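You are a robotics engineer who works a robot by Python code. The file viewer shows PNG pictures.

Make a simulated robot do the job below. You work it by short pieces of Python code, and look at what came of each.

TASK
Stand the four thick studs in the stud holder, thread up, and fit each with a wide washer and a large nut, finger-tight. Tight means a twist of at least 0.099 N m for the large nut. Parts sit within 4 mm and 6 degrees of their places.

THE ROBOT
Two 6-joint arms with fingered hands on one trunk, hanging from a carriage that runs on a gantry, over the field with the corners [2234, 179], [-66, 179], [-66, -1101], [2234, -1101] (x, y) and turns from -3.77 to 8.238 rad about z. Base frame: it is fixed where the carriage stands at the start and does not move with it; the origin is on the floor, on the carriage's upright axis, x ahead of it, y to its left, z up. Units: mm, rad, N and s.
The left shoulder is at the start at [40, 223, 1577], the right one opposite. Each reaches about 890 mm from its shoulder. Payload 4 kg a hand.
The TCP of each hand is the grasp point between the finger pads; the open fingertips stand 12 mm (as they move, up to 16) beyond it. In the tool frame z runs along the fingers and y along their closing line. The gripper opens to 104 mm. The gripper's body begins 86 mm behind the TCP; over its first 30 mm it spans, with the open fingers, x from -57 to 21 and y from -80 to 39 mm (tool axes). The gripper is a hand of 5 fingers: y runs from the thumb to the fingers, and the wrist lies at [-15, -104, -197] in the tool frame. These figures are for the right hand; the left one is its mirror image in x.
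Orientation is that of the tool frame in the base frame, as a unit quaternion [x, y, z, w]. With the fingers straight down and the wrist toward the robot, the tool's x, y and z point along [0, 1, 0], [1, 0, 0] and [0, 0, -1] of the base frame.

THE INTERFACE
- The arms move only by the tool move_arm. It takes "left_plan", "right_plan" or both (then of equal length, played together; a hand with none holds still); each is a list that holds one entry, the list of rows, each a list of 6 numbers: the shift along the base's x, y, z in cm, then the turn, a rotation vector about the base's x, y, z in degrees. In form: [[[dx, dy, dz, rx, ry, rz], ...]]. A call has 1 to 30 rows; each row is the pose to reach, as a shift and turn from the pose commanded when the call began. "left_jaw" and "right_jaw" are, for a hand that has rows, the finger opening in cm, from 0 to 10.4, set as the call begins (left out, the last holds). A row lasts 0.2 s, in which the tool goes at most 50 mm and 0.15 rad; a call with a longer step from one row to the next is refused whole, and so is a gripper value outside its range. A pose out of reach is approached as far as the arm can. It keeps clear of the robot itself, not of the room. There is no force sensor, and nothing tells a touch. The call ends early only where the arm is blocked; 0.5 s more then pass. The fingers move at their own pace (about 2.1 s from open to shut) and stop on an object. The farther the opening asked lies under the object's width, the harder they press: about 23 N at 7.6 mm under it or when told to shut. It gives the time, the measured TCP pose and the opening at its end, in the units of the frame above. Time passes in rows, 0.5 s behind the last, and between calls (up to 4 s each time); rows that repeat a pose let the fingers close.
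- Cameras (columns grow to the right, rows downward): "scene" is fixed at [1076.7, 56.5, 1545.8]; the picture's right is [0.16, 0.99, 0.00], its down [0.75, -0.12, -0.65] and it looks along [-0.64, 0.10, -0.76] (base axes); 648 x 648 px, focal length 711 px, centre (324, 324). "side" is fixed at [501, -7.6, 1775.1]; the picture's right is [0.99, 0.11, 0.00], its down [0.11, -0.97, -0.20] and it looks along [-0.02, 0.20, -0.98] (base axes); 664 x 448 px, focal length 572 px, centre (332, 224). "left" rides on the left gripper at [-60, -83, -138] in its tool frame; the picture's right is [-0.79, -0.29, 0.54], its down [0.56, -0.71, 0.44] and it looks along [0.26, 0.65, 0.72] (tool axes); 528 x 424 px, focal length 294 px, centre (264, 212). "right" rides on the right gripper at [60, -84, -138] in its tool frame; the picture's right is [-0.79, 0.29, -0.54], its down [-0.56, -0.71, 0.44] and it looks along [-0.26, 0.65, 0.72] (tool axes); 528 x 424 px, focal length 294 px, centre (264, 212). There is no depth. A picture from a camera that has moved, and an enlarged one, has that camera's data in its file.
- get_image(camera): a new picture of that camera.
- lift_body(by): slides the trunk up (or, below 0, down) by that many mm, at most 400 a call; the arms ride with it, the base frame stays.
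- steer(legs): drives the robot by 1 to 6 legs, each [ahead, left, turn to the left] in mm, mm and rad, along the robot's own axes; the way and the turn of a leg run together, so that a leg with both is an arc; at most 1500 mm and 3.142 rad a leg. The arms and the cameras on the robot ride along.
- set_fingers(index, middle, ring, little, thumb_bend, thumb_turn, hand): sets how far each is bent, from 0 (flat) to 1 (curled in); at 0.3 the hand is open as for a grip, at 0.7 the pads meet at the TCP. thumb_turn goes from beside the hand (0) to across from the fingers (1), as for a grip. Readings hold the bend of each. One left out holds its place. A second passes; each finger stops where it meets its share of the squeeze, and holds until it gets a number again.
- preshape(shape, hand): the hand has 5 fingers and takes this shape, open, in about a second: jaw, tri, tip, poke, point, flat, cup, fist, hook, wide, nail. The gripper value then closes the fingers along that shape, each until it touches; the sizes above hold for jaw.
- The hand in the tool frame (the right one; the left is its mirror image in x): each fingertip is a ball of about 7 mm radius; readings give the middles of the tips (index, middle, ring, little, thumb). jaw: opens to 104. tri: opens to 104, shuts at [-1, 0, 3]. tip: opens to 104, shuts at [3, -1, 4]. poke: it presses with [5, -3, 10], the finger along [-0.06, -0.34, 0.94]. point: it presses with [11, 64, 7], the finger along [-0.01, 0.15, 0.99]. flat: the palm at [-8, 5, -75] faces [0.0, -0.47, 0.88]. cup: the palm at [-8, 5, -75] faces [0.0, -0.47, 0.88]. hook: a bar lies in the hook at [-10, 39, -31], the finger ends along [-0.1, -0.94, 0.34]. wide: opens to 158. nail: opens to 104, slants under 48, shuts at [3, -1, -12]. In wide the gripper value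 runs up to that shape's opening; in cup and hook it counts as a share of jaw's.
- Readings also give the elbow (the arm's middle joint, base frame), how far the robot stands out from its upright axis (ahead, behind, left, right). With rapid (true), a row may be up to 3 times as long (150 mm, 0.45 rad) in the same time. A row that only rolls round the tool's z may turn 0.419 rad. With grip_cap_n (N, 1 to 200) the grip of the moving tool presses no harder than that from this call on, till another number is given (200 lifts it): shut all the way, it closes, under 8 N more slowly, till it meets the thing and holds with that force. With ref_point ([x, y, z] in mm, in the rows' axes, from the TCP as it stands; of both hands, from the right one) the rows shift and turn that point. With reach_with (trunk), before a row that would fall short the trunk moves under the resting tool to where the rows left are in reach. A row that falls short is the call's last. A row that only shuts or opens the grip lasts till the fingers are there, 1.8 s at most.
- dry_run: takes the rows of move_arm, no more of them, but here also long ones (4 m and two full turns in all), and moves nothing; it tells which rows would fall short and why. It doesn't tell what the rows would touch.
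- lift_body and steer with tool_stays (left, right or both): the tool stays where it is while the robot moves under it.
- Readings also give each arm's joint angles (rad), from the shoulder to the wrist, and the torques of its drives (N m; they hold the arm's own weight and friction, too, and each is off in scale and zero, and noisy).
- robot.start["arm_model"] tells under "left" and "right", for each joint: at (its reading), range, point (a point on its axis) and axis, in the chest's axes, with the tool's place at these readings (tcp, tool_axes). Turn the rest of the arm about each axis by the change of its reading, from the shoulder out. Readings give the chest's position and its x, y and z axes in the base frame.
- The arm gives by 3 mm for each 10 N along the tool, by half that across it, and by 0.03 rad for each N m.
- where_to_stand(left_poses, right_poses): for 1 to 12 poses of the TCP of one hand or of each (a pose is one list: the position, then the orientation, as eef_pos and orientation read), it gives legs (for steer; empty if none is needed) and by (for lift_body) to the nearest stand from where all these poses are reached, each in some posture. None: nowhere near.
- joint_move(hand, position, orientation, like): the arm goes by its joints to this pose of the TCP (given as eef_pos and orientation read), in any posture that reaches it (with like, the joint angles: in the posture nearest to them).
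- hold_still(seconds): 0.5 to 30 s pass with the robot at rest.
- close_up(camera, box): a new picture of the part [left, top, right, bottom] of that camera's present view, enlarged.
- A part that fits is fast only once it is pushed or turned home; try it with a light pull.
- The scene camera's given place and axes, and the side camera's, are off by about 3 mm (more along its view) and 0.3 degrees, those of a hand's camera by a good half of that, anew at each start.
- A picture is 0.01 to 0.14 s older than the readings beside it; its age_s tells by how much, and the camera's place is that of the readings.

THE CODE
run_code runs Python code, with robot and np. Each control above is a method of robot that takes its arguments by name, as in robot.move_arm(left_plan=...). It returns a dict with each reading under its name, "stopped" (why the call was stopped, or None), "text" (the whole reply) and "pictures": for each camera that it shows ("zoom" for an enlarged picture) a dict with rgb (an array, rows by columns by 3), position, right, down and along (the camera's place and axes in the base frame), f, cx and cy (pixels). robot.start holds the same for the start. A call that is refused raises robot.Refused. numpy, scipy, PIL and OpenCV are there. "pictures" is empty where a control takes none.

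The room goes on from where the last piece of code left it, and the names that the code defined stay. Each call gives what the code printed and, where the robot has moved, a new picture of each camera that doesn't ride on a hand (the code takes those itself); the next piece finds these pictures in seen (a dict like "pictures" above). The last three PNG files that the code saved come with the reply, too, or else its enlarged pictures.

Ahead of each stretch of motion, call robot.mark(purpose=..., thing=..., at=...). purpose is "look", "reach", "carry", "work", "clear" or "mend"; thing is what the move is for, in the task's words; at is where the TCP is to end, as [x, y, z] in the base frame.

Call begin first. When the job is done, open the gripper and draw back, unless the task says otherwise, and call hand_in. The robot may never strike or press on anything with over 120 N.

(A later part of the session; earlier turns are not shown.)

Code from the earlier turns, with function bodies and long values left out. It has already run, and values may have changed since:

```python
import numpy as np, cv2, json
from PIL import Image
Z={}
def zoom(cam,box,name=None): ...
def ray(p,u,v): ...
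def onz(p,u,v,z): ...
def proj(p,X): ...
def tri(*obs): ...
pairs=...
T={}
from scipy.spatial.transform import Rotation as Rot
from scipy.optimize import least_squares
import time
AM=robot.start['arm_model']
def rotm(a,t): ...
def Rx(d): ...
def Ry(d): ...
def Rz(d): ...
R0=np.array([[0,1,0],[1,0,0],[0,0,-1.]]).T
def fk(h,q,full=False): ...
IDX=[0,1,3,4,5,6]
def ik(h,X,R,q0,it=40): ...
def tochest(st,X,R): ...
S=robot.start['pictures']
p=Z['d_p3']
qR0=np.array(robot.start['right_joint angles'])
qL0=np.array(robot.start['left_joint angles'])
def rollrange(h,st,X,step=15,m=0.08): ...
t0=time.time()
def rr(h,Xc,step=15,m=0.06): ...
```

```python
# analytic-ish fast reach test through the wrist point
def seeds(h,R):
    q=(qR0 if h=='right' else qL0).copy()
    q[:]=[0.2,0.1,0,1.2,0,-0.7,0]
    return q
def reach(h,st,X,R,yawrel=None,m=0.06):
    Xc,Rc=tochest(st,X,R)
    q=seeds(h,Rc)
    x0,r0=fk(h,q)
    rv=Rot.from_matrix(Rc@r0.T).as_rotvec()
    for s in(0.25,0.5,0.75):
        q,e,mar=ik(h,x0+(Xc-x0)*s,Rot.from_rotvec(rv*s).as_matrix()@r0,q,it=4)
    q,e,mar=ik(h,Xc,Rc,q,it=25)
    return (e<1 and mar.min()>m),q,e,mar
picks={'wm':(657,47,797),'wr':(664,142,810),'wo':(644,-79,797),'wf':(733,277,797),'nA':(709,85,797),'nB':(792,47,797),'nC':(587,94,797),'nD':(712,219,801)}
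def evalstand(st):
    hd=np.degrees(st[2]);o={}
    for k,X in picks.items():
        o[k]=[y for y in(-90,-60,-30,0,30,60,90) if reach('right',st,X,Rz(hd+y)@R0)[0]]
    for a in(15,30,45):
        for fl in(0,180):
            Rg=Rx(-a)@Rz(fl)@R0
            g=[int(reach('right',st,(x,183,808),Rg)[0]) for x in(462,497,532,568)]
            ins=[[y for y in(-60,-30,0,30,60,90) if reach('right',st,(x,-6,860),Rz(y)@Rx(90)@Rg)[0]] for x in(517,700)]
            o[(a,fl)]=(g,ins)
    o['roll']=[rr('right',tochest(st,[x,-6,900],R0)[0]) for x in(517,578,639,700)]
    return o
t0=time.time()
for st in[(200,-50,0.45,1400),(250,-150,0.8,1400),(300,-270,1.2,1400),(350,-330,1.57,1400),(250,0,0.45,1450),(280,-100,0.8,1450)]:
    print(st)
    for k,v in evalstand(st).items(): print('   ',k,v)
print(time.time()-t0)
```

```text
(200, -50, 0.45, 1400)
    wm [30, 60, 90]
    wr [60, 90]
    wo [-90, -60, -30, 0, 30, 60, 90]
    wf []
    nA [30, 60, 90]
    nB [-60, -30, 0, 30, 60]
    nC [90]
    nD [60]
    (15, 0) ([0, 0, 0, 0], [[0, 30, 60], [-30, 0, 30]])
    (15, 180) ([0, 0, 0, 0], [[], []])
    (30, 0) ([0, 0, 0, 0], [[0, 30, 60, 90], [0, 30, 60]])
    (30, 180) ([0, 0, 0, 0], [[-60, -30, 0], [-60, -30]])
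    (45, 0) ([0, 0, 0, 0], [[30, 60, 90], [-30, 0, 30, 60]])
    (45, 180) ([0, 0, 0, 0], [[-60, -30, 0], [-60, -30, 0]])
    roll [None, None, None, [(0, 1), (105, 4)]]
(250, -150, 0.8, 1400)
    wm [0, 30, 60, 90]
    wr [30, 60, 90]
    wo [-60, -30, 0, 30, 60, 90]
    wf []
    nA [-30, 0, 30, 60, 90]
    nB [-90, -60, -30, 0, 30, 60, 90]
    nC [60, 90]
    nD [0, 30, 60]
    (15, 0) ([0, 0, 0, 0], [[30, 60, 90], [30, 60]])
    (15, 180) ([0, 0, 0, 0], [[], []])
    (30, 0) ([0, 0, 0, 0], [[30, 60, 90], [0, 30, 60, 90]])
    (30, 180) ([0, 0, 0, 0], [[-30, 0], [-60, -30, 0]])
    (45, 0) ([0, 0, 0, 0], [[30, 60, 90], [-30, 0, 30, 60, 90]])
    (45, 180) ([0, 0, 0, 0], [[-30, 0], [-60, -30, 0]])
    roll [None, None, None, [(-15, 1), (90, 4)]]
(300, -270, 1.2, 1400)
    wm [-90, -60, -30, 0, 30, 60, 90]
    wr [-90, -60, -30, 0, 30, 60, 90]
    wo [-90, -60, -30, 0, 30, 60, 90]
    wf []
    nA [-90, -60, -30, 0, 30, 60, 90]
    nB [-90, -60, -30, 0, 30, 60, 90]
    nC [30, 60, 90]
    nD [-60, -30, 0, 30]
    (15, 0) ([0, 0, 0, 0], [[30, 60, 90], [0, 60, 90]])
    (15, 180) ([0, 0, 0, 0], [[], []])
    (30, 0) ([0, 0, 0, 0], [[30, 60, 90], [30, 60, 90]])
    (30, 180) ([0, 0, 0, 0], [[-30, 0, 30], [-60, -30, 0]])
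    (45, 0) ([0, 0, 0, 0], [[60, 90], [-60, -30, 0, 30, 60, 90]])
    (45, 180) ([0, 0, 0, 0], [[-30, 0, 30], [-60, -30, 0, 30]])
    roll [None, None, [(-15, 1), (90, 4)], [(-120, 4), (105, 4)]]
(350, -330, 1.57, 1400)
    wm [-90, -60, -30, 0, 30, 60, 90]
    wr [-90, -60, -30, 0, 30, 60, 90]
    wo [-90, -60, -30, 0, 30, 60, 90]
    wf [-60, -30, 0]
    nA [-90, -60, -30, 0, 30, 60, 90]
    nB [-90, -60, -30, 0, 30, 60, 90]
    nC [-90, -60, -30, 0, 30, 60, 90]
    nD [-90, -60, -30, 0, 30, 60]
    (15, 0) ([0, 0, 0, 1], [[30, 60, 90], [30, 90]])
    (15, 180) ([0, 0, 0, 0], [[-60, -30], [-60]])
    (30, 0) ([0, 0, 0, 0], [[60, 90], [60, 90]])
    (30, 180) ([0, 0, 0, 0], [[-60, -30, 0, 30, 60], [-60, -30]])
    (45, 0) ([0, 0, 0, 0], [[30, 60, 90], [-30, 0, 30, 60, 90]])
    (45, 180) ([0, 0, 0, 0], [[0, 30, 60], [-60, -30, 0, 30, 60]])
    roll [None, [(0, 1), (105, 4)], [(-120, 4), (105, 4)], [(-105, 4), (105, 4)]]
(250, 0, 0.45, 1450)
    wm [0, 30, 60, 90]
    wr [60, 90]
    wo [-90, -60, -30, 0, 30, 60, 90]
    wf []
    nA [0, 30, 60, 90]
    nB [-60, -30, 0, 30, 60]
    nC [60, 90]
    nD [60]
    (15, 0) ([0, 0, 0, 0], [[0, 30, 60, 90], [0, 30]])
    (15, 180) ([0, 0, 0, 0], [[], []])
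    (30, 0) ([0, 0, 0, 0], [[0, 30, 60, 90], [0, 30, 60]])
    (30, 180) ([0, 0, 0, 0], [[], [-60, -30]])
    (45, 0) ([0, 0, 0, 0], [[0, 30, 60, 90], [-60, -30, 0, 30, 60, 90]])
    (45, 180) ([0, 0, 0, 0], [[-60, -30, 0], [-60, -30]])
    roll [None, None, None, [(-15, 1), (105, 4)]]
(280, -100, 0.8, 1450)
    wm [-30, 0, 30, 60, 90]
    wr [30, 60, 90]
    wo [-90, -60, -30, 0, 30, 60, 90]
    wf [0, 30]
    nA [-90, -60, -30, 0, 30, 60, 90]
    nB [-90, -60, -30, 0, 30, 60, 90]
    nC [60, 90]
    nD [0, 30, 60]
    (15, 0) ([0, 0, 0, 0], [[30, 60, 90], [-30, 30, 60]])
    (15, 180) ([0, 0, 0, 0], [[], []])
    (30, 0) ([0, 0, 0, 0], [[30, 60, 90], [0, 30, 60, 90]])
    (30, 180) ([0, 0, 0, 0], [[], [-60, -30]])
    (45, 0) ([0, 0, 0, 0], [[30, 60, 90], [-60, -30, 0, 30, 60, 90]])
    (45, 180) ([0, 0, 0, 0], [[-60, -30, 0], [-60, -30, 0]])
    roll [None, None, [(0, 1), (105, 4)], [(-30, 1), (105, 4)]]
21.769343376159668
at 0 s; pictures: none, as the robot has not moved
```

```python
def rotm_b(a,t):
    K=np.array([[0,-a[2],a[1]],[a[2],0,-a[0]],[-a[1],a[0],0]])
    return np.eye(3)+np.sin(t)[:,None,None]*K+(1-np.cos(t))[:,None,None]*(K@K)
def fk_b(h,Q):
    m=AM[h];n=len(Q);R=np.tile(np.eye(3),(n,1,1));t=np.zeros((n,3));P=[];A=[]
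    for i in IDX:
        p=np.array(m['point'][i]);a=np.array(m['axis'][i]);a=a/np.linalg.norm(a)
        P.append(R@p+t);A.append(R@a)
        Ri=rotm_b(a,Q[:,i]-m['at'][i]);t=np.einsum('nij,nj->ni',R,p-Ri@p)+t;R=R@Ri
    return R@np.array(m['tcp'])+t,R@np.array(m['tool_axes']).T,np.stack(P,1),np.stack(A,1)
def ik_b(h,X,R,Q,it=20):
    Q=Q.copy()
    for _ in range(it):
        x,r,P,A=fk_b(h,Q)
        e=np.c_[X-x,200*Rot.from_matrix(R@r.transpose(0,2,1)).as_rotvec()]
        J=np.concatenate([np.cross(A,x[:,None]-P),200*A],2).transpose(0,2,1)
        JT=J.transpose(0,2,1)
        dq=np.linalg.solve(JT@J+25*np.eye(6),(JT@e[...,None]))[...,0]
        dq*=np.minimum(1,0.4/np.maximum(1e-9,np.abs(dq).max(1)))[:,None];Q[:,IDX]+=dq
    rg=np.array(AM[h]['range'])
    return Q,np.linalg.norm(e,axis=1),np.minimum(Q-rg[:,0],rg[:,1]-Q)[:,IDX]
def reach_b(h,ST,X,R):
    n=len(ST);Rc=rotm_b(np.array([0,0,1.]),ST[:,2]);RT=Rc.transpose(0,2,1)
    Xc=np.einsum('nij,nj->ni',RT,np.array(X,float)-ST[:,[0,1,3]]);Rr=RT@R
    Q=np.tile([0.2,0.1,0,1.2,0,-0.7,0],(n,1))
    x0,r0,_,_=fk_b(h,Q);rv=Rot.from_matrix(Rr@r0.transpose(0,2,1)).as_rotvec()
    for s in(0.25,0.5,0.75):
        Q,e,mar=ik_b(h,x0+(Xc-x0)*s,Rot.from_rotvec(rv*s).as_matrix()@r0,Q,3)
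    Q,e,mar=ik_b(h,Xc,Rr,Q,10)
    m=np.minimum(mar.min(1),np.abs(Q[:,5])-0.15)
    return np.where(e<1.5,m,-1),Q
g=np.array([(x,y,np.radians(hd),z) for x in range(0,1001,100) for y in range(-450,151,100) for hd in(0,20,45,70,90,110,135) for z in(1250,1350,1450)],float)
g=g[(np.hypot(g[:,0]-550,g[:,1]-100)>300)&(np.hypot(g[:,0]-550,g[:,1]-100)<720)]
print(len(g));t0=time.time()
for h in('right','left'):
  for a in(15,30,45):
    for fl in(0,180):
        Rg=Rx(-a)@Rz(fl)@R0
        m=np.min([reach_b(h,g,(x,183,808),Rg)[0] for x in(462,568)],0)
        ok=g[m>0.05];mm=m[m>0.05]
        if len(ok)==0: print(h,a,fl,'none');continue
        ys=(-60,-30,0,30,60,90)
        M=np.array([np.min([reach_b(h,ok,(x,-6,860),Rz(y)@Rx(90)@Rg)[0] for x in(517,700)],0) for y in ys])
        sc=np.minimum(mm,M.max(0));o=np.argsort(-sc)[:4]
        print(h,a,fl,len(ok),[(int(ok[i,0]),int(ok[i,1]),int(round(np.degrees(ok[i,2]))),int(ok[i,3]),ys[M[:,i].argmax()],round(sc[i],2)) for i in o])
print(time.time()-t0)
```

```text
1134
right 15 0 133 [(200, -350, 110, 1450, 30, np.float64(0.46)), (200, -250, 110, 1450, 30, np.float64(0.33)), (300, -250, 110, 1450, 30, np.float64(0.27)), (100, -50, 90, 1450, 0, np.float64(0.27))]
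right 15 180 143 [(300, -250, 110, 1450, 0, np.float64(0.31)), (200, -250, 110, 1450, -60, np.float64(0.3)), (200, -150, 90, 1450, -30, np.float64(0.29)), (400, -250, 110, 1450, 0, np.float64(0.28))]
right 30 0 98 [(0, -250, 135, 1450, -60, np.float64(0.28)), (300, -250, 110, 1450, 60, np.float64(0.25)), (0, 50, 70, 1450, 0, np.float64(0.25)), (100, -150, 90, 1450, 30, np.float64(0.25))]
right 30 180 100 [(800, -350, 135, 1250, 90, np.float64(0.23)), (300, -250, 110, 1450, -60, np.float64(0.21)), (500, -350, 135, 1450, -30, np.float64(0.21)), (300, -150, 90, 1450, -60, np.float64(0.18))]
right 45 0 62 [(200, -150, 90, 1450, 90, np.float64(0.22)), (100, -50, 70, 1450, 60, np.float64(0.17)), (200, -50, 90, 1450, 90, np.float64(0.14)), (0, 150, 45, 1350, -60, np.float64(0.14))]
right 45 180 69 [(700, -350, 135, 1250, 90, np.float64(0.17)), (700, -250, 135, 1350, 90, np.float64(0.16)), (500, -250, 110, 1350, 60, np.float64(0.1)), (600, -250, 135, 1350, 90, np.float64(0.04))]
left 15 0 216 [(200, -450, 0, 1350, 0, np.float64(0.46)), (100, -450, 0, 1250, 0, np.float64(0.41)), (500, -450, 20, 1450, 0, np.float64(0.4)), (400, -450, 20, 1450, 0, np.float64(0.38))]
left 15 180 134 [(1000, -150, 90, 1450, -30, np.float64(0.36)), (1000, -250, 70, 1450, -30, np.float64(0.33)), (800, -350, 45, 1450, -60, np.float64(0.31)), (900, -350, 70, 1450, -30, np.float64(0.31))]
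left 30 0 179 [(0, -350, 0, 1250, -60, np.float64(0.47)), (300, -350, 0, 1450, 0, np.float64(0.31)), (200, -450, 20, 1250, -60, np.float64(0.3)), (100, -250, 0, 1350, -60, np.float64(0.29))]
left 30 180 107 [(1000, -50, 110, 1450, -60, np.float64(0.24)), (1000, -150, 90, 1450, -30, np.float64(0.23)), (900, -150, 90, 1450, -30, np.float64(0.18)), (1000, 150, 110, 1450, -30, np.float64(0.15))]
left 45 0 137 [(200, -350, 0, 1350, -30, np.float64(0.36)), (100, -250, 0, 1350, -60, np.float64(0.35)), (0, -250, 0, 1250, -60, np.float64(0.34)), (200, -250, 0, 1450, -60, np.float64(0.29))]
left 45 180 61 [(1000, 150, 135, 1450, -60, np.float64(0.16)), (1000, -50, 70, 1450, 90, np.float64(0.14)), (900, -50, 110, 1450, -60, np.float64(0.12)), (1000, -150, 45, 1450, 60, np.float64(0.08))]
16.952922582626343
at 0 s; pictures: none, as the robot has not moved
```

```python
g=np.array([(x,y,np.radians(hd),z) for x in range(150,651,50) for y in range(-500,-199,50) for hd in(-15,0,15,30,45) for z in(1350,1400,1450)],float)
t0=time.time()
h='left';a=12
Rg=Rx(-a)@R0
m=np.min([reach_b(h,g,(x,183,808),Rg)[0] for x in(462,568)],0)
ys=(-30,0,30)
M=np.array([np.min([reach_b(h,g,(x,-6,z),Rz(y)@Rx(90)@Rg)[0] for x in(517,700) for z in(850,900)],0) for y in ys])
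sc=np.minimum(m,M.max(0));k=sc>0.15;g=g[k];sc=sc[k];by=M.argmax(0)[k]
for nm,X in picks.items():
    sc=np.minimum(sc,np.max([reach_b(h,g,X,Rz(y)@R0)[0] for y in(0,30)],0))
k=sc>0.1;g=g[k];sc=sc[k];by=by[k];print(len(g))
def roll_b(h,ST,X,step=15,mm=0.06):
    m,Q0=reach_b(h,ST,X,R0);n=len(ST);Rc=rotm_b(np.array([0,0,1.]),ST[:,2]);RT=Rc.transpose(0,2,1)
    Xc=np.einsum('nij,nj->ni',RT,np.array(X,float)-ST[:,[0,1,3]]);out=[]
    for s in(-1,1):
        Q=Q0.copy();alive=m>mm;A=np.zeros(n)
        for i in range(1,16):
            Q2,e,mar=ik_b(h,Xc,RT@Rz(s*i*step)@R0,Q,6)
            alive&=(e<1.5)&(mar.min(1)>mm)&(np.abs(Q2-Q).max(1)<0.7);A[alive]=s*i*step;Q=Q2
        out.append(A)
    return np.array(out).T
RRs=np.array([roll_b(h,g,(x,-6,902)) for x in(517,578,639,700)])
rng=(RRs[:,:,1]-RRs[:,:,0]).min(0)
for i in np.argsort(-(rng+100*sc))[:14]:
    print(g[i,[0,1,3]],round(np.degrees(g[i,2])),round(sc[i],2),ys[by[i]],RRs[:,i].astype(int).tolist())
print(time.time()-t0)
p=Z['right0']
for uv in[(445,54),(357,126),(300,135),(360,340)]: print(onz(p,*uv,0),onz(p,*uv,800))
```

```text
56
[ 350. -350. 1450.] 0 0.16 0 [[-135, 135], [-120, 120], [-120, 120], [-120, 120]]
[ 450. -400. 1450.] 15 0.29 0 [[-120, 150], [-105, 135], [-105, 135], [-90, 135]]
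[ 550. -400. 1450.] 30 0.29 0 [[-105, 165], [-90, 150], [-90, 150], [-75, 150]]
[ 400. -400. 1450.] 15 0.26 0 [[-120, 135], [-105, 135], [-90, 135], [-90, 135]]
[ 450. -350. 1450.] 15 0.22 0 [[-120, 150], [-105, 150], [-105, 135], [-90, 135]]
[ 300. -350. 1450.] 0 0.21 -30 [[-135, 120], [-120, 120], [-120, 120], [-105, 120]]
[ 400. -350. 1450.] 15 0.2 0 [[-105, 150], [-105, 135], [-90, 135], [-90, 135]]
[ 350. -350. 1450.] 15 0.18 0 [[-105, 135], [-90, 135], [-90, 135], [-90, 150]]
[ 500. -450. 1400.] 30 0.32 0 [[-105, 135], [-90, 135], [-75, 135], [-75, 150]]
[ 400. -400. 1400.] 15 0.26 0 [[-120, 135], [-105, 120], [-90, 120], [-90, 120]]
[ 350. -400. 1400.] 15 0.24 0 [[-105, 135], [-90, 120], [-90, 120], [-90, 135]]
[ 200. -300. 1400.] 0 0.16 -30 [[-105, 120], [-105, 105], [-105, 120], [-105, 120]]
[ 150. -300. 1350.] 0 0.21 -30 [[-105, 105], [-90, 105], [-90, 105], [-105, 120]]
[ 300. -400. 1350.] 15 0.18 0 [[-90, 120], [-90, 120], [-75, 120], [-75, 120]]
9.460500955581665
[ 9820.6 -3498.5     0. ] [ 3335.8 -1112.3   800. ]
[ 3118.2 -1021.1     0. ] [1309.  -363.1  800. ]
[2379.3 -522.4    0. ] [1085.6 -212.3  800. ]
[ 1207.8 -1268.7     0. ] [ 731.3 -438.   800. ]
at 0 s; pictures: none, as the robot has not moved
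```

```python
from scipy.ndimage import map_coordinates, gaussian_filter
SZ={'scene':(648,648),'side':(664,448),'left':(528,424),'right':(528,424)}
CAL={c:np.zeros(6) for c in SZ}   # small turn (rad, camera axes) and shift (mm, camera axes)
def camR(p): 
    M=np.array([p['right'],p['down'],p['along']],float).T
    u,s,vt=np.linalg.svd(M);return u@vt
def corr(p,cam,c=None):
    c=CAL[cam] if c is None else c
    M=camR(p);M2=M@Rot.from_rotvec(c[:3]).as_matrix()
    q=dict(p);q['position']=np.array(p['position'])+M@c[3:];q['right'],q['down'],q['along']=M2.T;q['cam']=cam;q['raw']=p
    return q
def projN(p,X):
    d=np.atleast_2d(X)-np.array(p['position']);z=d@np.array(p['along'])
    return np.c_[p['cx']+p['f']*(d@np.array(p['right']))/z,p['cy']+p['f']*(d@np.array(p['down']))/z]
def full(cam):
    return corr(robot.get_image(camera=cam)['pictures'][cam],cam)
def zat(cam,X,mag=6,base=None,name=None):
    base=base or full(cam);W,H=SZ[cam];u,v=proj(base,X)
    if not(0<=u<W and 0<=v<H) or (np.array(X)-base['position'])@base['along']<0: return None
    w,h=int(np.ceil(W/mag)),int(np.ceil(H/mag))
    l=int(np.clip(round(u-w/2),0,W-w));t=int(np.clip(round(v-h/2),0,H-h))
    p=corr(robot.close_up(camera=cam,box=[l,t,l+w,t+h])['pictures']['zoom'],cam)
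    if name: Z[name]=p;Image.fromarray(p['rgb']).save(name+'.png')
    return p
def circ(C,r,n=(0,0,1),N=72):
    n=np.array(n,float);n/=np.linalg.norm(n);a=np.cross(n,[0.3,0.9,0.1]);a/=np.linalg.norm(a);b=np.cross(n,a)
    t=np.linspace(0,2*np.pi,N,endpoint=False)
    return np.array(C)+r*(np.cos(t)[:,None]*a+np.sin(t)[:,None]*b)
def grads(p,s=1.2):
    im=np.log(p['rgb'].astype(float)+12)
    return [gaussian_filter(im,(s,s,0),order=(0,1,0)),gaussian_filter(im,(s,s,0),order=(1,0,0))]
def samp(G,P):
    return np.stack([map_coordinates(G[...,k],[P[...,1]-0.5,P[...,0]-0.5],order=1,mode='nearest') for k in range(3)],-1)
def fitcircles(p,C,circles,srch=5.,cap=0.05):
    # circles: (dz, r); gives the pixel of C
    pts=[];nr=[]
    for dz,r in circles:
        c=np.array(C,float)+[0,0,dz];P=projN(p,circ(c,r));t=np.roll(P,-1,0)-np.roll(P,1,0);n=np.c_[t[:,1],-t[:,0]];pts.append(P);nr.append(n/np.linalg.norm(n,axis=1)[:,None])
    P=np.vstack(pts);N=np.vstack(nr);ppm=p['f']/((np.array(C)-p['position'])@p['along'])
    s0=np.zeros(2)
    for sg,rad,st in((2.0,srch*ppm,1.5),(1.0,2.5,0.25)):
        gx,gy=grads(p,sg);a=np.arange(-rad,rad+1e-6,st);SS=np.stack(np.meshgrid(a,a),-1).reshape(-1,2)+s0
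        Q=P[None]+SS[:,None]
        e=np.linalg.norm(samp(gx,Q)*N[None,:,0:1]+samp(gy,Q)*N[None,:,1:2],axis=-1)
        sc=np.tanh(e/(cap*(2/sg))).mean(1);s0=SS[sc.argmax()]
    return proj(p,C)+s0,sc.max(),P+s0
def tile(ims,name,cols=4,sz=260):
    ims=[cv2.resize(i,(sz,sz),interpolation=cv2.INTER_AREA) for i in ims]
    while len(ims)%cols: ims.append(np.zeros((sz,sz,3),np.uint8))
    Image.fromarray(np.vstack([np.hstack(ims[i:i+cols]) for i in range(0,len(ims),cols)])).save(name)
def crop(p,uv,half,pts=None,txt=None,up=2):
    im=cv2.resize(p['rgb'],None,fx=up,fy=up,interpolation=cv2.INTER_CUBIC)
    if pts is not None:
        for q in pts: cv2.circle(im,(int(q[0]*up),int(q[1]*up)),1,(0,255,0),-1)
    h=int(half*up);im=cv2.copyMakeBorder(im,h,h,h,h,cv2.BORDER_CONSTANT);u,v=int(np.clip(uv[0]*up,0,p['rgb'].shape[1]*up)),int(np.clip(uv[1]*up,0,p['rgb'].shape[0]*up))
    im=cv2.resize(im[v:v+2*h,u:u+2*h],(260,260),interpolation=cv2.INTER_AREA)
    if txt: cv2.putText(im,txt,(3,14),0,0.5,(255,255,0),1)
    return im
PT={'h1':T['h1'].copy(),'h2':T['h2'].copy(),'h3':(T['h2']+T['h4'])/2,'h4':T['h4'].copy(),'wm':T['w_mid'].copy(),'wr':T['w_rail'].copy(),'wo':T['w_out'].copy(),'wf':T['w_far'].copy()}
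SH={k:([(0,6.97),(-1.75,5.2)] if k[0]=='h' else [(0,12.05),(0,4.2)]) for k in PT}
OBS=[];VIEW=[0]
def observe(cam,keys,srch=6):
    base=full(cam);out=[];ims=[];VIEW[0]+=1
    for k in keys:
        ppm=base['f']/max(1,(PT[k]-base['position'])@base['along'])
        p=zat(cam,PT[k],float(np.clip(SZ[cam][1]/(ppm*50),1.5,6)),base)
        if p is None: continue
        uv,sc,P=fitcircles(p,PT[k],SH[k],srch)
        raw={a:b for a,b in p['raw'].items() if a!='rgb'}
        out.append(dict(cam=cam,view=VIEW[0],k=k,uv=uv,p=raw,sc=sc))
        ppm=p['f']/((PT[k]-p['position'])@p['along'])
        ims.append(crop(p,uv,ppm*(12 if k[0]=='h' else 18),P[::2],f'{cam} {k} {sc:.2f}'))
    return out,ims
o1,i1=observe('scene',PT);o2,i2=observe('side',PT);o3,i3=observe('left',['wr','wf','wm'],8);o4,i4=observe('right',['h2','h3','h4','wm','wo'],8)
tile(i1+i2,'a.png');tile(i3+i4,'b.png')
```

```text
at 0 s; pictures: a.png, b.png
```

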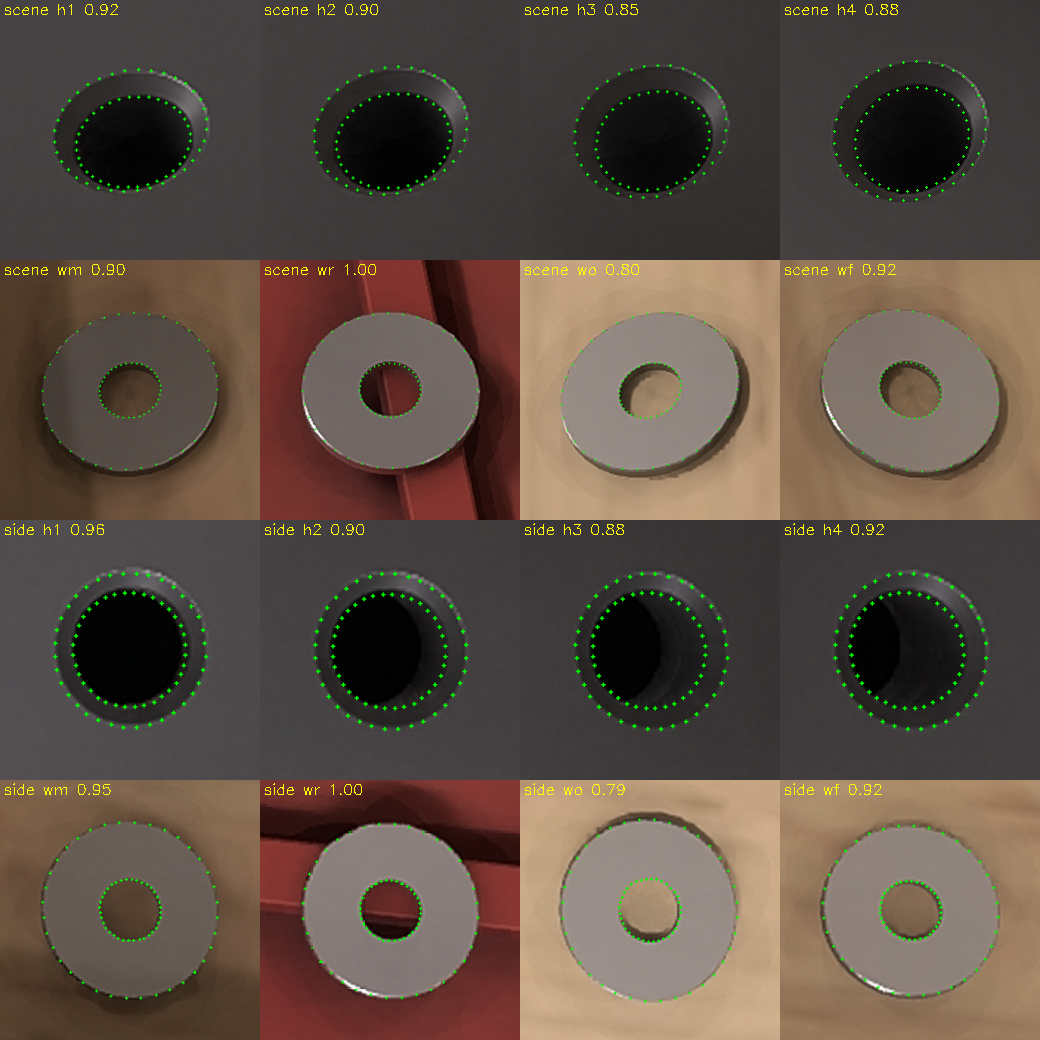

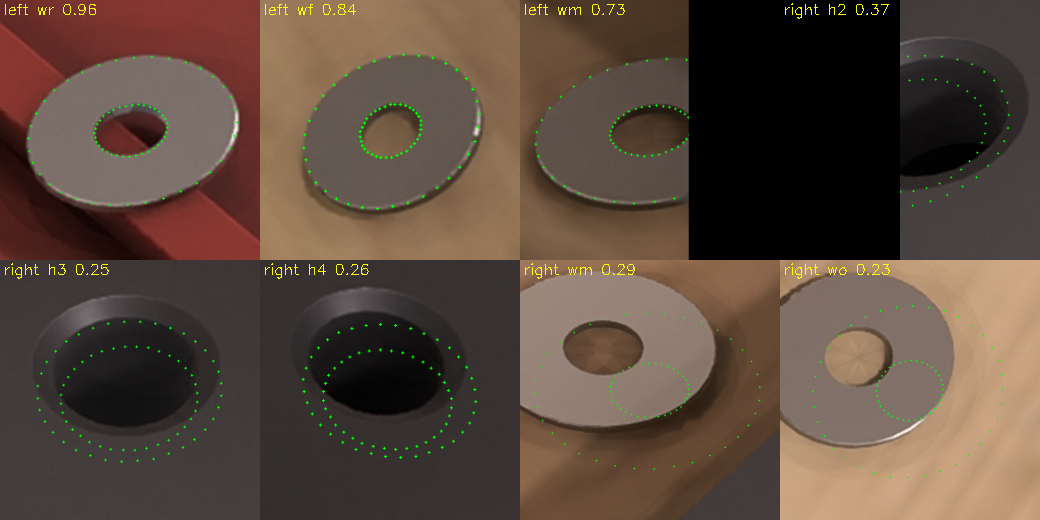

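```python
o4,i4=observe('right',['h3','h4','wm','wo'],15);o3,i3=observe('left',['wr','wf'],8)
tile(i3+i4,'b.png')
OBS=o1+o2+o3+o4
SIG={'scene':np.r_[[0.004]*3,2.2,2.2,4.5],'side':np.r_[[0.004]*3,2.2,2.2,4.5],'left':np.r_[[0.0025]*3,1.3,1.3,2.5],'right':np.r_[[0.0025]*3,1.3,1.3,2.5]}
def bundle(verbose=True):
    cams=list(CAL);keys=sorted({o['k'] for o in OBS});views=sorted({o['view'] for o in OBS if o['cam'] in('left','right')})
    x0=np.r_[np.concatenate([CAL[c] for c in cams]),np.concatenate([PT[k] for k in keys]),np.zeros(6*len(views))]
    n1=24;n2=n1+3*len(keys)
    def res(x,sep=False):
        C={c:x[6*i:6*i+6] for i,c in enumerate(cams)};P={k:x[n1+3*i:n1+3*i+3] for i,k in enumerate(keys)};V={v:x[n2+6*i:n2+6*i+6] for i,v in enumerate(views)}
        r=[];E=[]
        for o in OBS:
            p=corr(o['p'],o['cam'],C[o['cam']]+V.get(o['view'],0));d=(P[o['k']]-p['position'])@p['along']
            e=(proj(p,P[o['k']])-o['uv'])*d/p['f'];E.append(e);r.append(e/o.get('sig',0.15))
        for c in cams: r.append(C[c]/SIG[c])
        for v in views: r.append(V[v]/np.r_[[0.0015]*3,[0.4]*3])
        hs=[k for k in keys if k in('h1','h2','h3','h4')];ws=[k for k in keys if k in('wm','wo','wf')]
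        r.append([(P[k][2]-P[hs[0]][2])/0.05 for k in hs[1:]]);r.append([(P[k][2]-P[ws[0]][2])/0.05 for k in ws[1:]])
        return (C,P,E) if sep else np.concatenate(r)
    s=least_squares(res,x0,x_scale=np.r_[np.tile([0.003]*3+[1]*3,4),np.ones(n2-n1),np.tile([0.003]*3+[1]*3,len(views))],loss='soft_l1',f_scale=2.5)
    C,P,E=res(s.x,True);CAL.update(C);PT.update(P);cov=np.linalg.inv(s.jac.T@s.jac)
    if verbose:
        for c in cams: print(c,np.round(np.degrees(C[c][:3]),2).tolist(),C[c][3:])
        for i,k in enumerate(keys): print(k,P[k],'+-',np.sqrt(np.diag(cov))[n1+3*i:n1+3*i+3])
        print('worst',sorted([(round(float(np.linalg.norm(e)),2),o['cam'],o['view'],o['k']) for e,o in zip(E,OBS)])[-5:],'cost',s.cost)
bundle()
```

```text
scene [0.21, 0.18, 0.04] [ 1.7 -0.7  4.5]
side [0.03, 0.16, -0.04] [ 1.4 -0.8 -0.5]
left [0.03, -0.06, -0.06] [-0.6 -0.5  0.8]
right [-0.07, 0.05, -0.05] [0.5 1.5 0.1]
h1 [520.8  -2.7 833.9] +- [1.4 1.3 2.3]
h2 [581.   -2.5 833.9] +- [1.4 1.2 2.3]
h3 [641.2  -2.4 833.9] +- [1.4 1.2 2.3]
h4 [701.3  -2.3 833.9] +- [1.6 1.2 2.3]
wf [734.8 276.8 799.7] +- [1.7 1.4 2.4]
wm [659.7  50.5 799.7] +- [1.5 1.2 2.4]
wo [646.5 -74.3 799.7] +- [1.5 1.4 2.4]
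wr [666.1 144.1 813.5] +- [1.5 1.2 2.4]
worst [(0.05, 'side', 2, 'h1'), (0.05, 'side', 2, 'h3'), (0.05, 'side', 2, 'wo'), (0.06, 'scene', 1, 'h1'), (0.07, 'right', 5, 'h3')] cost 4.411610305312062
at 0 s; pictures: b.png
```

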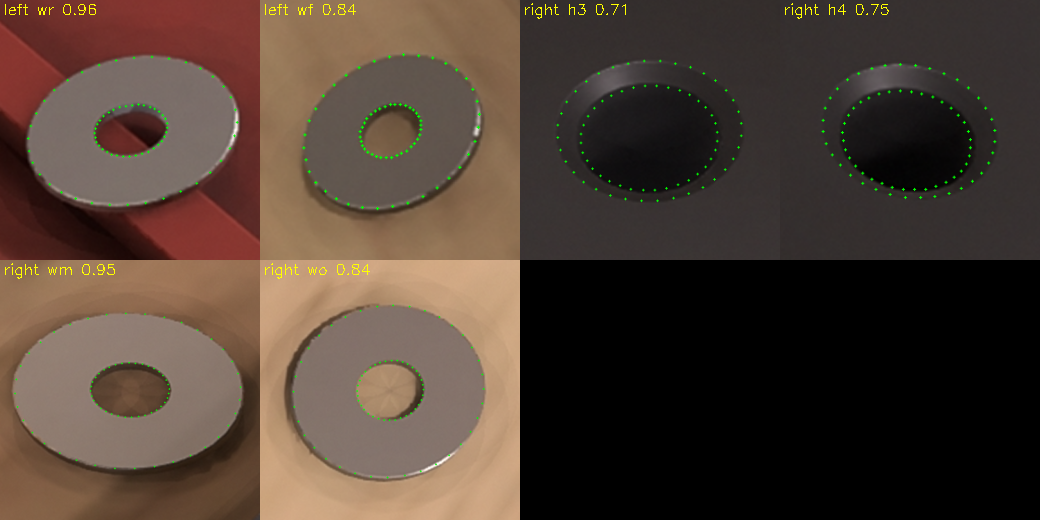

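```python
ST={'r':robot.start}
def show(r,h='left'):
    ST['r']=r
    print('t',r['t'],'stop',r['stopped'],'pos',r[h+'_eef_pos'],'q',r[h+'_orientation'],'w',r[h+'_gripper_width'],'J',r[h+'_joint angles'])
th=np.radians(15);V=np.array([[np.sin(th)/th,-(1-np.cos(th))/th],[(1-np.cos(th))/th,np.sin(th)/th]])
v=np.linalg.solve(V,[420,-390])
robot.mark(purpose='reach',thing='thick stud',at=[571,184,820])
r=robot.steer(legs=[[float(v[0]),float(v[1]),float(th)]]);print(r['text'])
r=robot.lift_body(by=-115);show(r);print(r['text'])
o,ims=observe('left',PT,6);tile(ims,'b.png')
p=full('left');Image.fromarray(p['rgb']).resize((1056,848),Image.LANCZOS).save('a.png')
```

```text
t: 3.4
left_eef_pos: [806.2, 85.0, 1100.2]
left_orientation: [0.608, 0.794, 0.0, 0.0]
left_gripper_width: 103.5
left_shape: jaw
left_bend: [0.3, 0.3, 0.3, 0.3, 0.3, 0.98]
left_fingertips: [[-11.3, 57.3, 3.2], [9.7, 58.5, 4.2], [30.7, 58.8, 0.4], [55.6, 54.9, -17.5], [-0.3, -58.5, 2.1]]
left_joint angles: [0.047, 0.271, 0.0, 1.784, 0.241, -1.178, 0.061]
left_joint torques: [9.9, 7.05, 0.75, 6.98, -0.79, 0.75, 0.16]
left_elbow: [417.1, -57.3, 1246.1]
right_eef_pos: [1038.5, -362.2, 1009.8]
right_orientation: [0.608, 0.794, 0.0, 0.0]
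right_gripper_width: 103.8
right_shape: jaw
right_bend: [0.3, 0.3, 0.3, 0.3, 0.3, 0.98]
right_fingertips: [[11.1, 57.3, 3.0], [-10.7, 58.6, 3.8], [-30.8, 58.7, -0.4], [-54.7, 54.8, -17.8], [-0.6, -59.9, 2.8]]
right_joint angles: [0.396, -0.243, 0.0, 0.988, -0.344, -0.763, 0.192]
right_joint torques: [15.29, -3.61, 0.11, 8.12, -1.08, 0.72, 0.07]
right_elbow: [641.4, -470.7, 1280.8]
trunk travel left (down, up): [-750.0, 50.0]
robot x, y, heading: [415.9, -385.9, 0.263]
stands out: [683.0, 94.0, 415.0, 290.0]
chest position: [417.0, -386.4, 1577.6]
chest axes: [[0.9653, 0.2612, 0.0], [-0.2612, 0.9653, 0.0], [0.0, 0.0, 1.0]]
t 5.3 stop None pos [806.9, 84.8, 987.2] q [0.608, 0.794, 0.0, 0.0] w 103.5 J [0.047, 0.271, 0.0, 1.784, 0.243, -1.178, 0.061]
t: 5.3
left_eef_pos: [806.9, 84.8, 987.2]
left_orientation: [0.608, 0.794, 0.0, 0.0]
left_gripper_width: 103.5
left_shape: jaw
left_bend: [0.3, 0.3, 0.3, 0.3, 0.3, 0.98]
left_fingertips: [[-11.3, 57.3, 3.2], [9.7, 58.5, 4.2], [30.7, 58.8, 0.4], [55.6, 54.9, -17.5], [-0.3, -58.5, 2.1]]
left_joint angles: [0.047, 0.271, 0.0, 1.784, 0.243, -1.178, 0.061]
left_joint torques: [10.32, 5.93, 0.75, 6.76, -0.81, 0.79, 0.09]
left_elbow: [417.5, -57.4, 1130.6]
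right_eef_pos: [1039.0, -362.5, 893.8]
right_orientation: [0.608, 0.794, 0.0, 0.0]
right_gripper_width: 103.7
right_shape: jaw
right_bend: [0.3, 0.3, 0.3, 0.3, 0.3, 0.98]
right_fingertips: [[11.1, 57.3, 3.0], [-10.7, 58.6, 3.8], [-30.8, 58.7, -0.4], [-54.7, 54.8, -17.8], [-0.6, -59.9, 2.8]]
right_joint angles: [0.396, -0.243, 0.0, 0.99, -0.344, -0.764, 0.192]
right_joint torques: [15.31, -3.12, 0.23, 7.42, -1.12, 0.72, 0.08]
right_elbow: [642.8, -467.5, 1166.7]
trunk travel left (down, up): [-635.0, 165.0]
robot x, y, heading: [416.3, -386.1, 0.263]
stands out: [683.0, 94.0, 416.0, 290.0]
chest position: [417.8, -385.0, 1462.6]
chest axes: [[0.9653, 0.2613, 0.0001], [-0.2613, 0.9653, 0.0], [-0.0001, -0.0001, 1.0]]
at 5 s; pictures: scene, side, b.png, a.png
```

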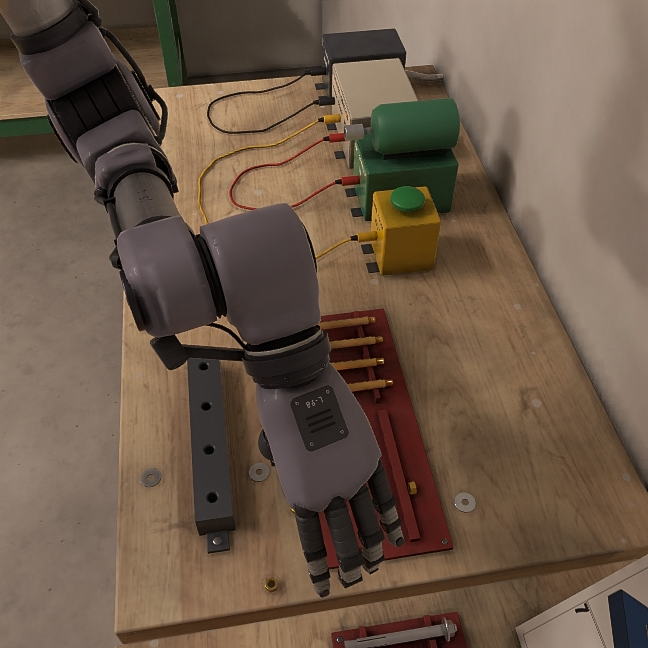

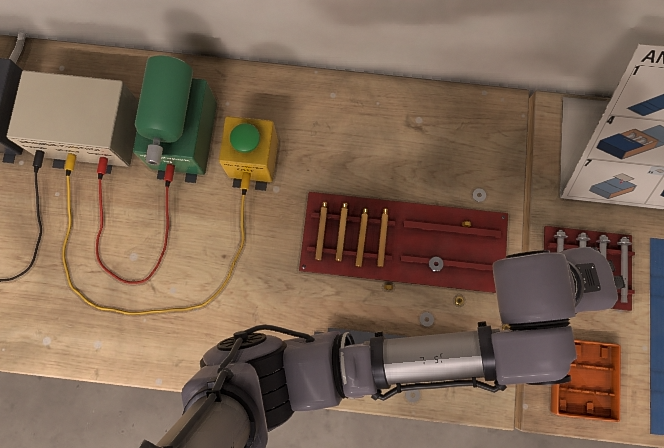

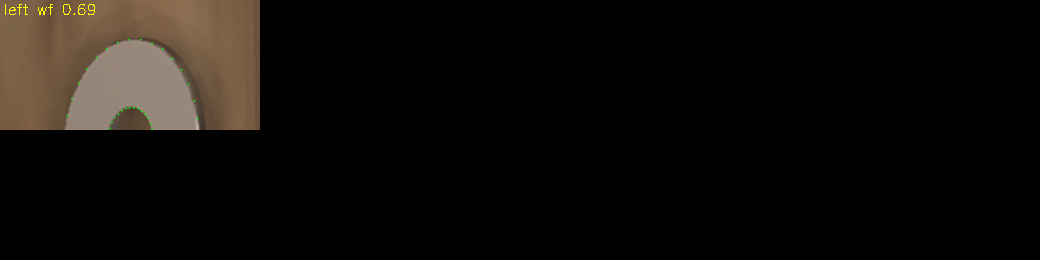

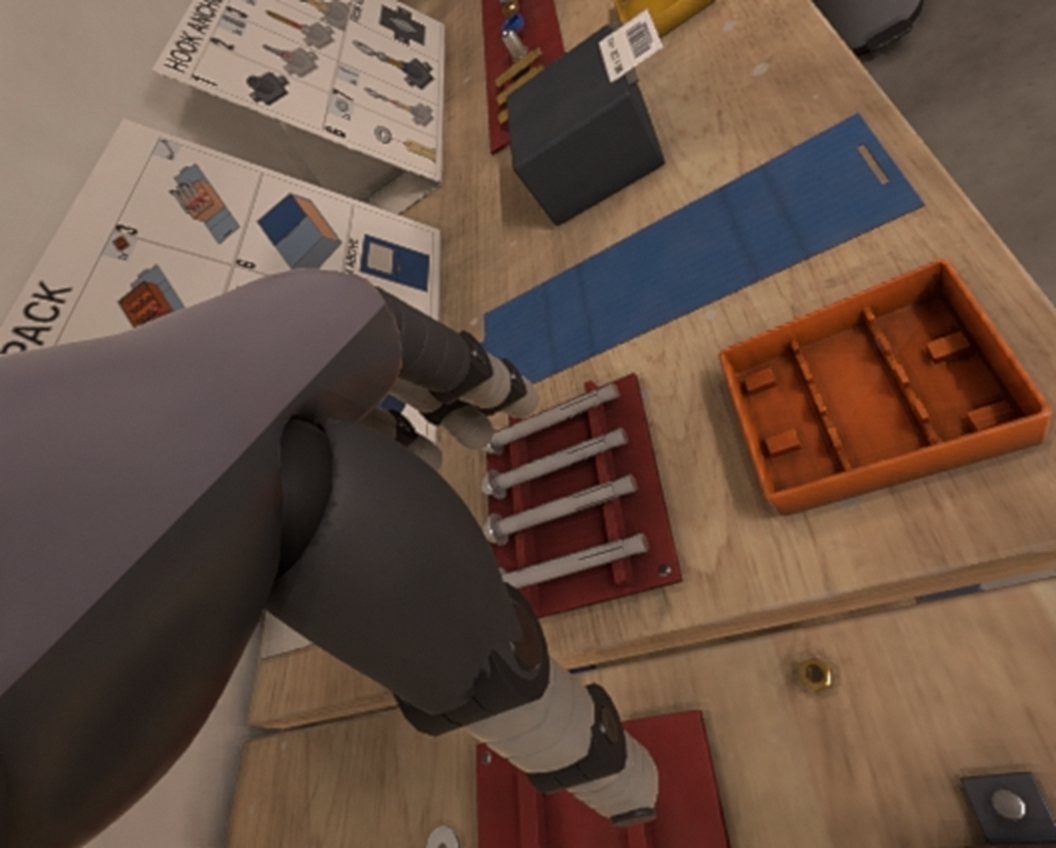

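```python
ZC=lambda n:corr(Z[n].get('raw',Z[n]),'scene' if n[0]=='s' else 'side')
def retri():
    for k,(a,b) in pairs.items():
        T[k]=tri((ZC(a[0]),a[1],a[2]),(ZC(b[0]),b[1],b[2]))[0]
retri()
for k in T: print(k,T[k],end='; ')
print()
def meas(r=None,h='left'):
    r=r or ST['r'];return np.array(r[h+'_eef_pos'],float),Rot.from_quat(r[h+'_orientation']).as_matrix()
CMD={'X':np.array([806.6,84.9,986.5]),'R':Rz(15.1)@R0}
def rv(R): return Rot.from_matrix(R).as_rotvec()
def mkpath(wps,v=40.,w=0.12,ease=True,nmin=1):
    # poses through the waypoints, corners rounded, eased at both ends
    P=[(CMD['X'],CMD['R'])]+[(np.array(x,float),R) for x,R in wps]
    L=[max(np.linalg.norm(b[0]-a[0])/v,np.linalg.norm(rv(b[1]@a[1].T))/w,1e-6) for a,b in zip(P,P[1:])];cum=np.r_[0,np.cumsum(L)];tot=cum[-1]
    if ease and tot>2.5:
        n=int(np.ceil(tot+1));sp=np.ones(n);sp[0]=0.55;sp[-1]=0.45
    else: n=max(nmin,int(np.ceil(tot-1e-6)));sp=np.ones(n)
    s=np.cumsum(sp)/sp.sum()*tot;out=[]
    for t in s:
        i=min(len(L)-1,int(np.searchsorted(cum,t-1e-9)-1));i=max(i,0);f=(t-cum[i])/L[i];a,b=P[i],P[i+1]
        out.append((a[0]+f*(b[0]-a[0]),Rot.from_rotvec(f*rv(b[1]@a[1].T)).as_matrix()@a[1]))
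    return out
def rowsof(path): return [[float(a) for a in np.r_[(x-CMD['X'])/10,np.degrees(rv(R@CMD['R'].T))]] for x,R in path]
def dry(path):
    r=robot.dry_run(left_plan=[rowsof(path)]);print('DRY',r['text'][:700])
def play(path,jaw=None,cap=None,quiet=False):
    kw={}
    if jaw is not None: kw['left_jaw']=jaw/10
    if cap is not None: kw['grip_cap_n']=cap
    r=robot.move_arm(left_plan=[rowsof(path)],**kw);ST['r']=r
    X,R=meas(r)
    if r['stopped']:
        print('STOPPED',r['text'][:500]);CMD['X'],CMD['R']=X,R
    else: CMD['X'],CMD['R']=path[-1][0].copy(),path[-1][1].copy()
    if not quiet: print('t',r['t'],'pos',X,'err',X-CMD['X'],'rot err',np.round(np.degrees(rv(R@CMD['R'].T)),2).tolist(),'w',r['left_gripper_width'],'J',r['left_joint angles'],'chest z',r['chest position'][2])
    return r
def go(wps,jaw=None,cap=None,**k): return play(mkpath(wps,**k),jaw,cap)
def grip(jaw,cap=None,n=1): return play([(CMD['X'],CMD['R'])]*n,jaw,cap)
def snap(cam='left',name='a.png',k=2):
    p=full(cam);W,H=SZ[cam];Image.fromarray(p['rgb']).resize((W*k,H*k),Image.LANCZOS).save(name);return p
Rg=Rx(-12)@R0
r=robot.preshape(shape='tri',hand='left');show(r);print(r['left_fingertips'],r['left_bend'])
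path=mkpath([([571,190,885],Rg)]);dry(path)
play(path,jaw=22);print(ST['r']['left_fingertips'],ST['r']['left_bend'])
o,ims=observe('left',PT,6);tile(ims,'b.png');snap()
```

```text
h1 [520.7  -2.5 833.8]; h2 [580.9  -2.3 833.9]; h4 [701.3  -2.2 833.5]; hc_a [496.  -22.4 833.6]; hc_b [495.6  17.4 833.2]; hc_c [726.4 -22.  833.9]; hc_d [726.3  17.8 833.6]; w_mid [659.7  50.6 799.5]; w_rail [666.1 144.2 813.7]; nA [711.1  87.7 804.9]; nB [793.   50.2 804.1]; nC [590.   96.5 804.7]; nD [713.3 219.8 810.3]; s1b [466.5 128.3 818.9]; s2b [500.9 130.6 819.1]; s3b [535.2 124.6 819.1]; s4b [571.6 128.5 819.1]; s1t [466.2 228.4 818.3]; s2t [501.  230.8 818.4]; s3t [537.  224.6 818.4]; s4t [571.5 228.4 818.7]; s1s [466.4 218.4 818.5]; s4s [571.5 218.6 818.5]; trayc [786.4 108.9 802.2]; w_out [646.3 -74.3 799.2]; w_far [734.7 276.8 799.9]; 
t 6.2 stop None pos [806.2, 84.5, 985.2] q [0.607, 0.794, 0.0, 0.0] w 103.6 J [0.047, 0.271, 0.0, 1.784, 0.241, -1.176, 0.061]
[[-11.3, 57.3, 3.2], [9.7, 58.5, 4.2], [25.4, -8.6, -50.8], [42.4, -9.4, -56.7], [-0.3, -58.5, 2.1]] [0.3, 0.3, 0.92, 0.93, 0.3, 0.98]
DRY every row is in reach
left fingertips at the last pose, as now bent (base frame): [[629.0, 179.0, 883.0], [630.0, 199.0, 878.0], [563.0, 226.0, 928.0], [560.0, 243.0, 931.0], [512.0, 190.0, 882.0]]
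t 8.3 pos [572.5 190.  883.3] err [ 1.5  0.  -1.7] rot err [0.07, -0.07, 0.09] w 23.1 J [-0.469, 0.963, 0.0, 1.496, 1.686, -0.588, -0.754] chest z 1462.6
[[-6.6, 17.3, 3.4], [9.8, 16.9, 3.1], [26.1, -7.1, -55.9], [42.0, -10.0, -61.8], [-0.9, -17.3, 2.4]] [0.63, 0.63, 0.95, 0.97, 0.61, 1.0]
at 8 s; pictures: scene, side, b.png, a.png
```

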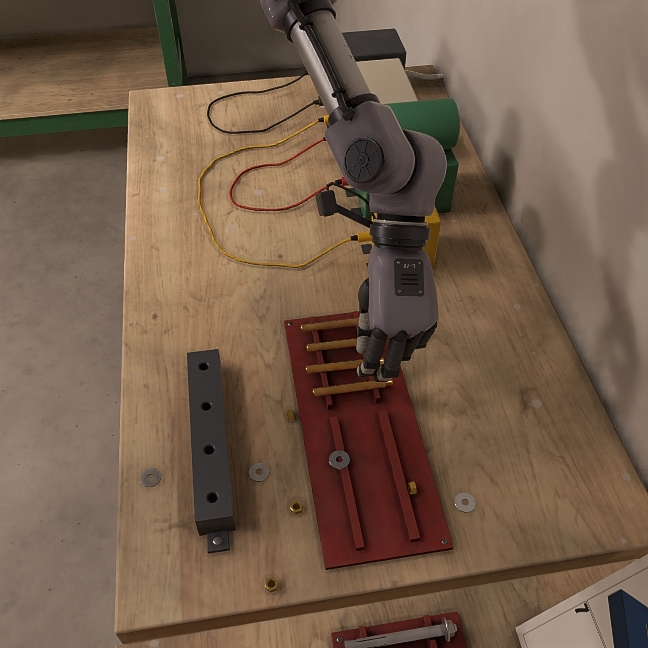

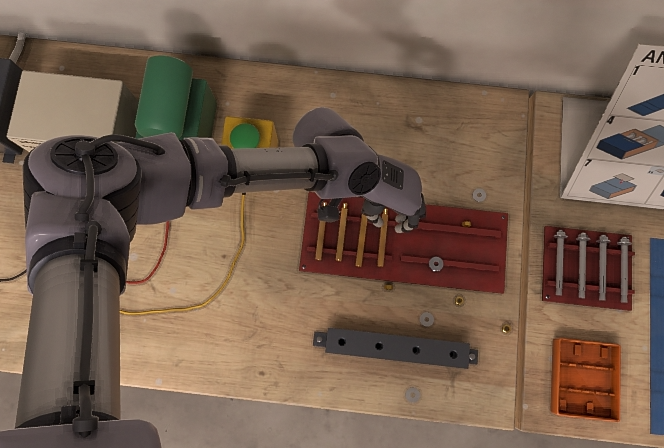

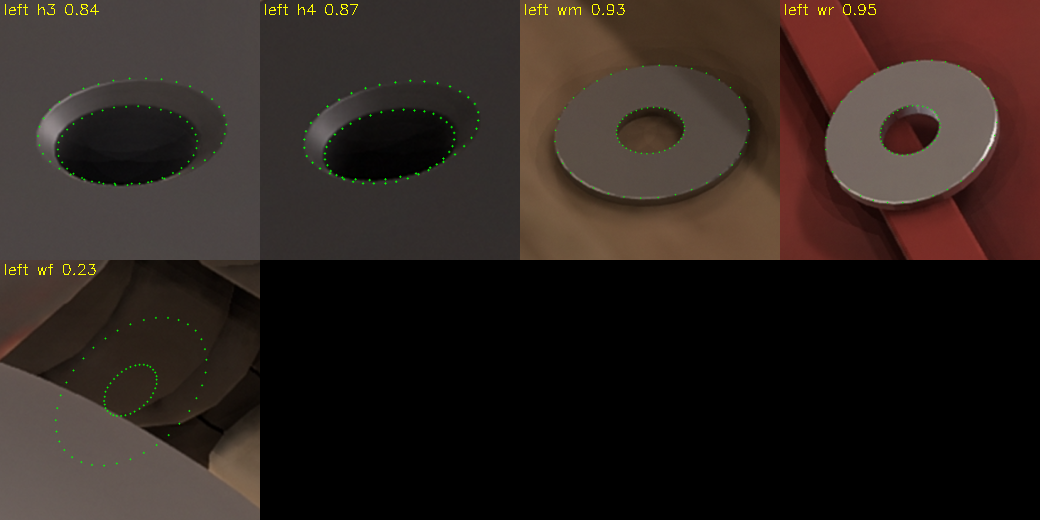

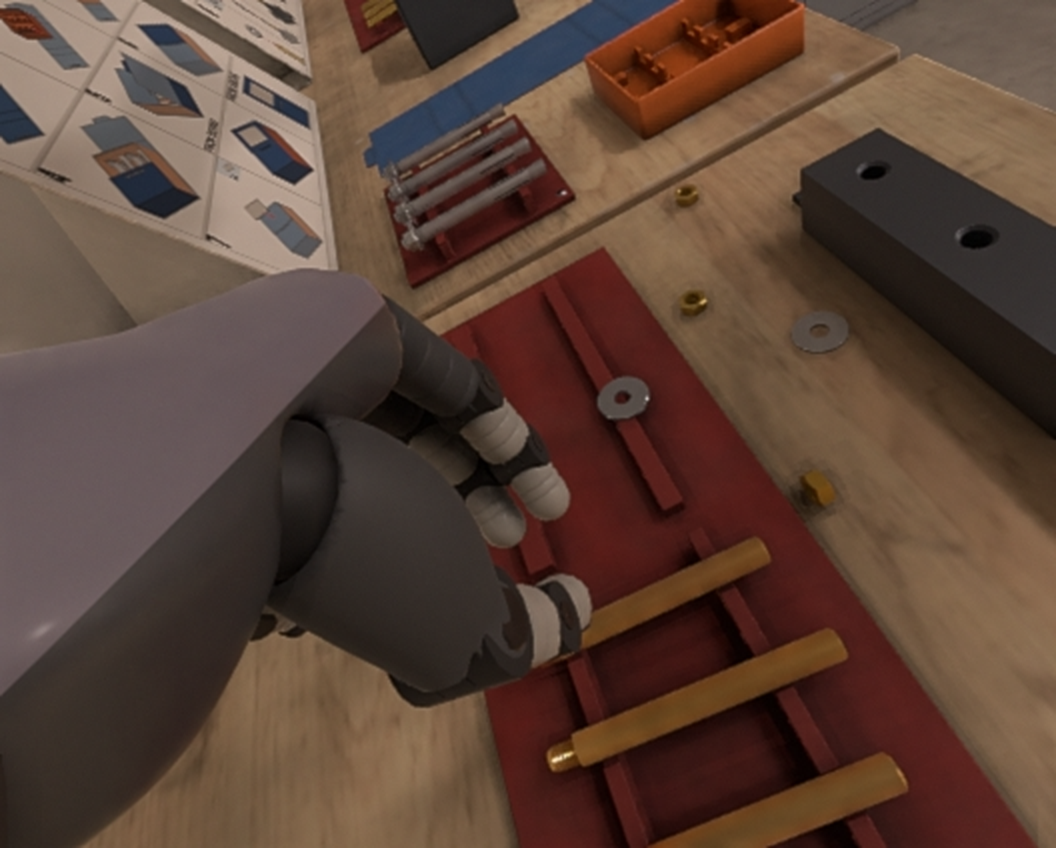

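```python
OBS+=[x for x in o if x['sc']>0.7];bundle();retri()
for k in('s1b','s1t','s2b','s2t','s3b','s3t','s4b','s4t','s4s'): print(k,T[k])
X,R=meas()
def tips(r=None):
    r=r or ST['r'];X,R=meas(r);return X+np.array(r['left_fingertips'])@R.T
def overlay(p,name,spheres=(),pts=(),lines=(),up=1.5):
    im=cv2.resize(p['rgb'],None,fx=up,fy=up,interpolation=cv2.INTER_CUBIC)
    for c,r in spheres:
        u=proj(p,c)*up;d=(np.array(c)-p['position'])@p['along'];cv2.circle(im,(int(u[0]),int(u[1])),int(r*p['f']/d*up),(0,255,255),1)
    for c in pts:
        u=proj(p,c)*up;cv2.circle(im,(int(u[0]),int(u[1])),1,(0,255,0),-1)
    for a,b in lines:
        u=proj(p,a)*up;v=proj(p,b)*up;cv2.line(im,(int(u[0]),int(u[1])),(int(v[0]),int(v[1])),(255,0,255),1)
    Image.fromarray(im).save(name)
tp=tips()
overlay(zat('side',X,6),'a.png',[(t,7) for t in tp],[X])
overlay(zat('left',X,3),'b.png',[(t,7) for t in tp],[X])
overlay(zat('scene',X,6),'c.png',[(t,7) for t in tp],[X])
```

```text
scene [0.25, 0.21, 0.09] [ 1.6 -1.4  6.4]
side [0.05, 0.13, 0.04] [ 1.6 -1.4  0.8]
left [0.0, -0.08, -0.07] [-0.1 -1.2  1.6]
right [-0.09, 0.02, -0.02] [-0.1  1.3 -0.7]
h1 [520.   -1.6 835. ] +- [1.3 1.1 1.9]
h2 [580.1  -1.6 835. ] +- [1.3 1.  1.9]
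h3 [640.1  -1.6 835. ] +- [1.4 1.  1.9]
h4 [700.1  -1.5 835. ] +- [1.5 1.  1.9]
wf [733.8 276.7 800.9] +- [1.6 1.4 2. ]
wm [658.6  51.2 800.9] +- [1.4 1.  2. ]
wo [645.3 -73.3 800.9] +- [1.4 1.1 2. ]
wr [665.2 144.6 814.8] +- [1.4 1.1 1.9]
worst [(0.07, 'right', 5, 'h3'), (0.07, 'scene', 1, 'h4'), (0.08, 'left', 6, 'wf'), (0.08, 'scene', 1, 'wr'), (0.09, 'side', 2, 'wr')] cost 6.937042832889849
s1b [466.1 129.1 820.2]
s1t [465.9 228.9 819.6]
s2b [500.3 131.3 820.4]
s2t [500.6 231.2 819.7]
s3b [534.6 125.3 820.4]
s3t [536.5 225.  819.7]
s4b [570.9 129.1 820.4]
s4t [571.  228.8 820. ]
s4s [570.9 218.9 819.7]
at 8 s; pictures: a.png, b.png, c.png
```

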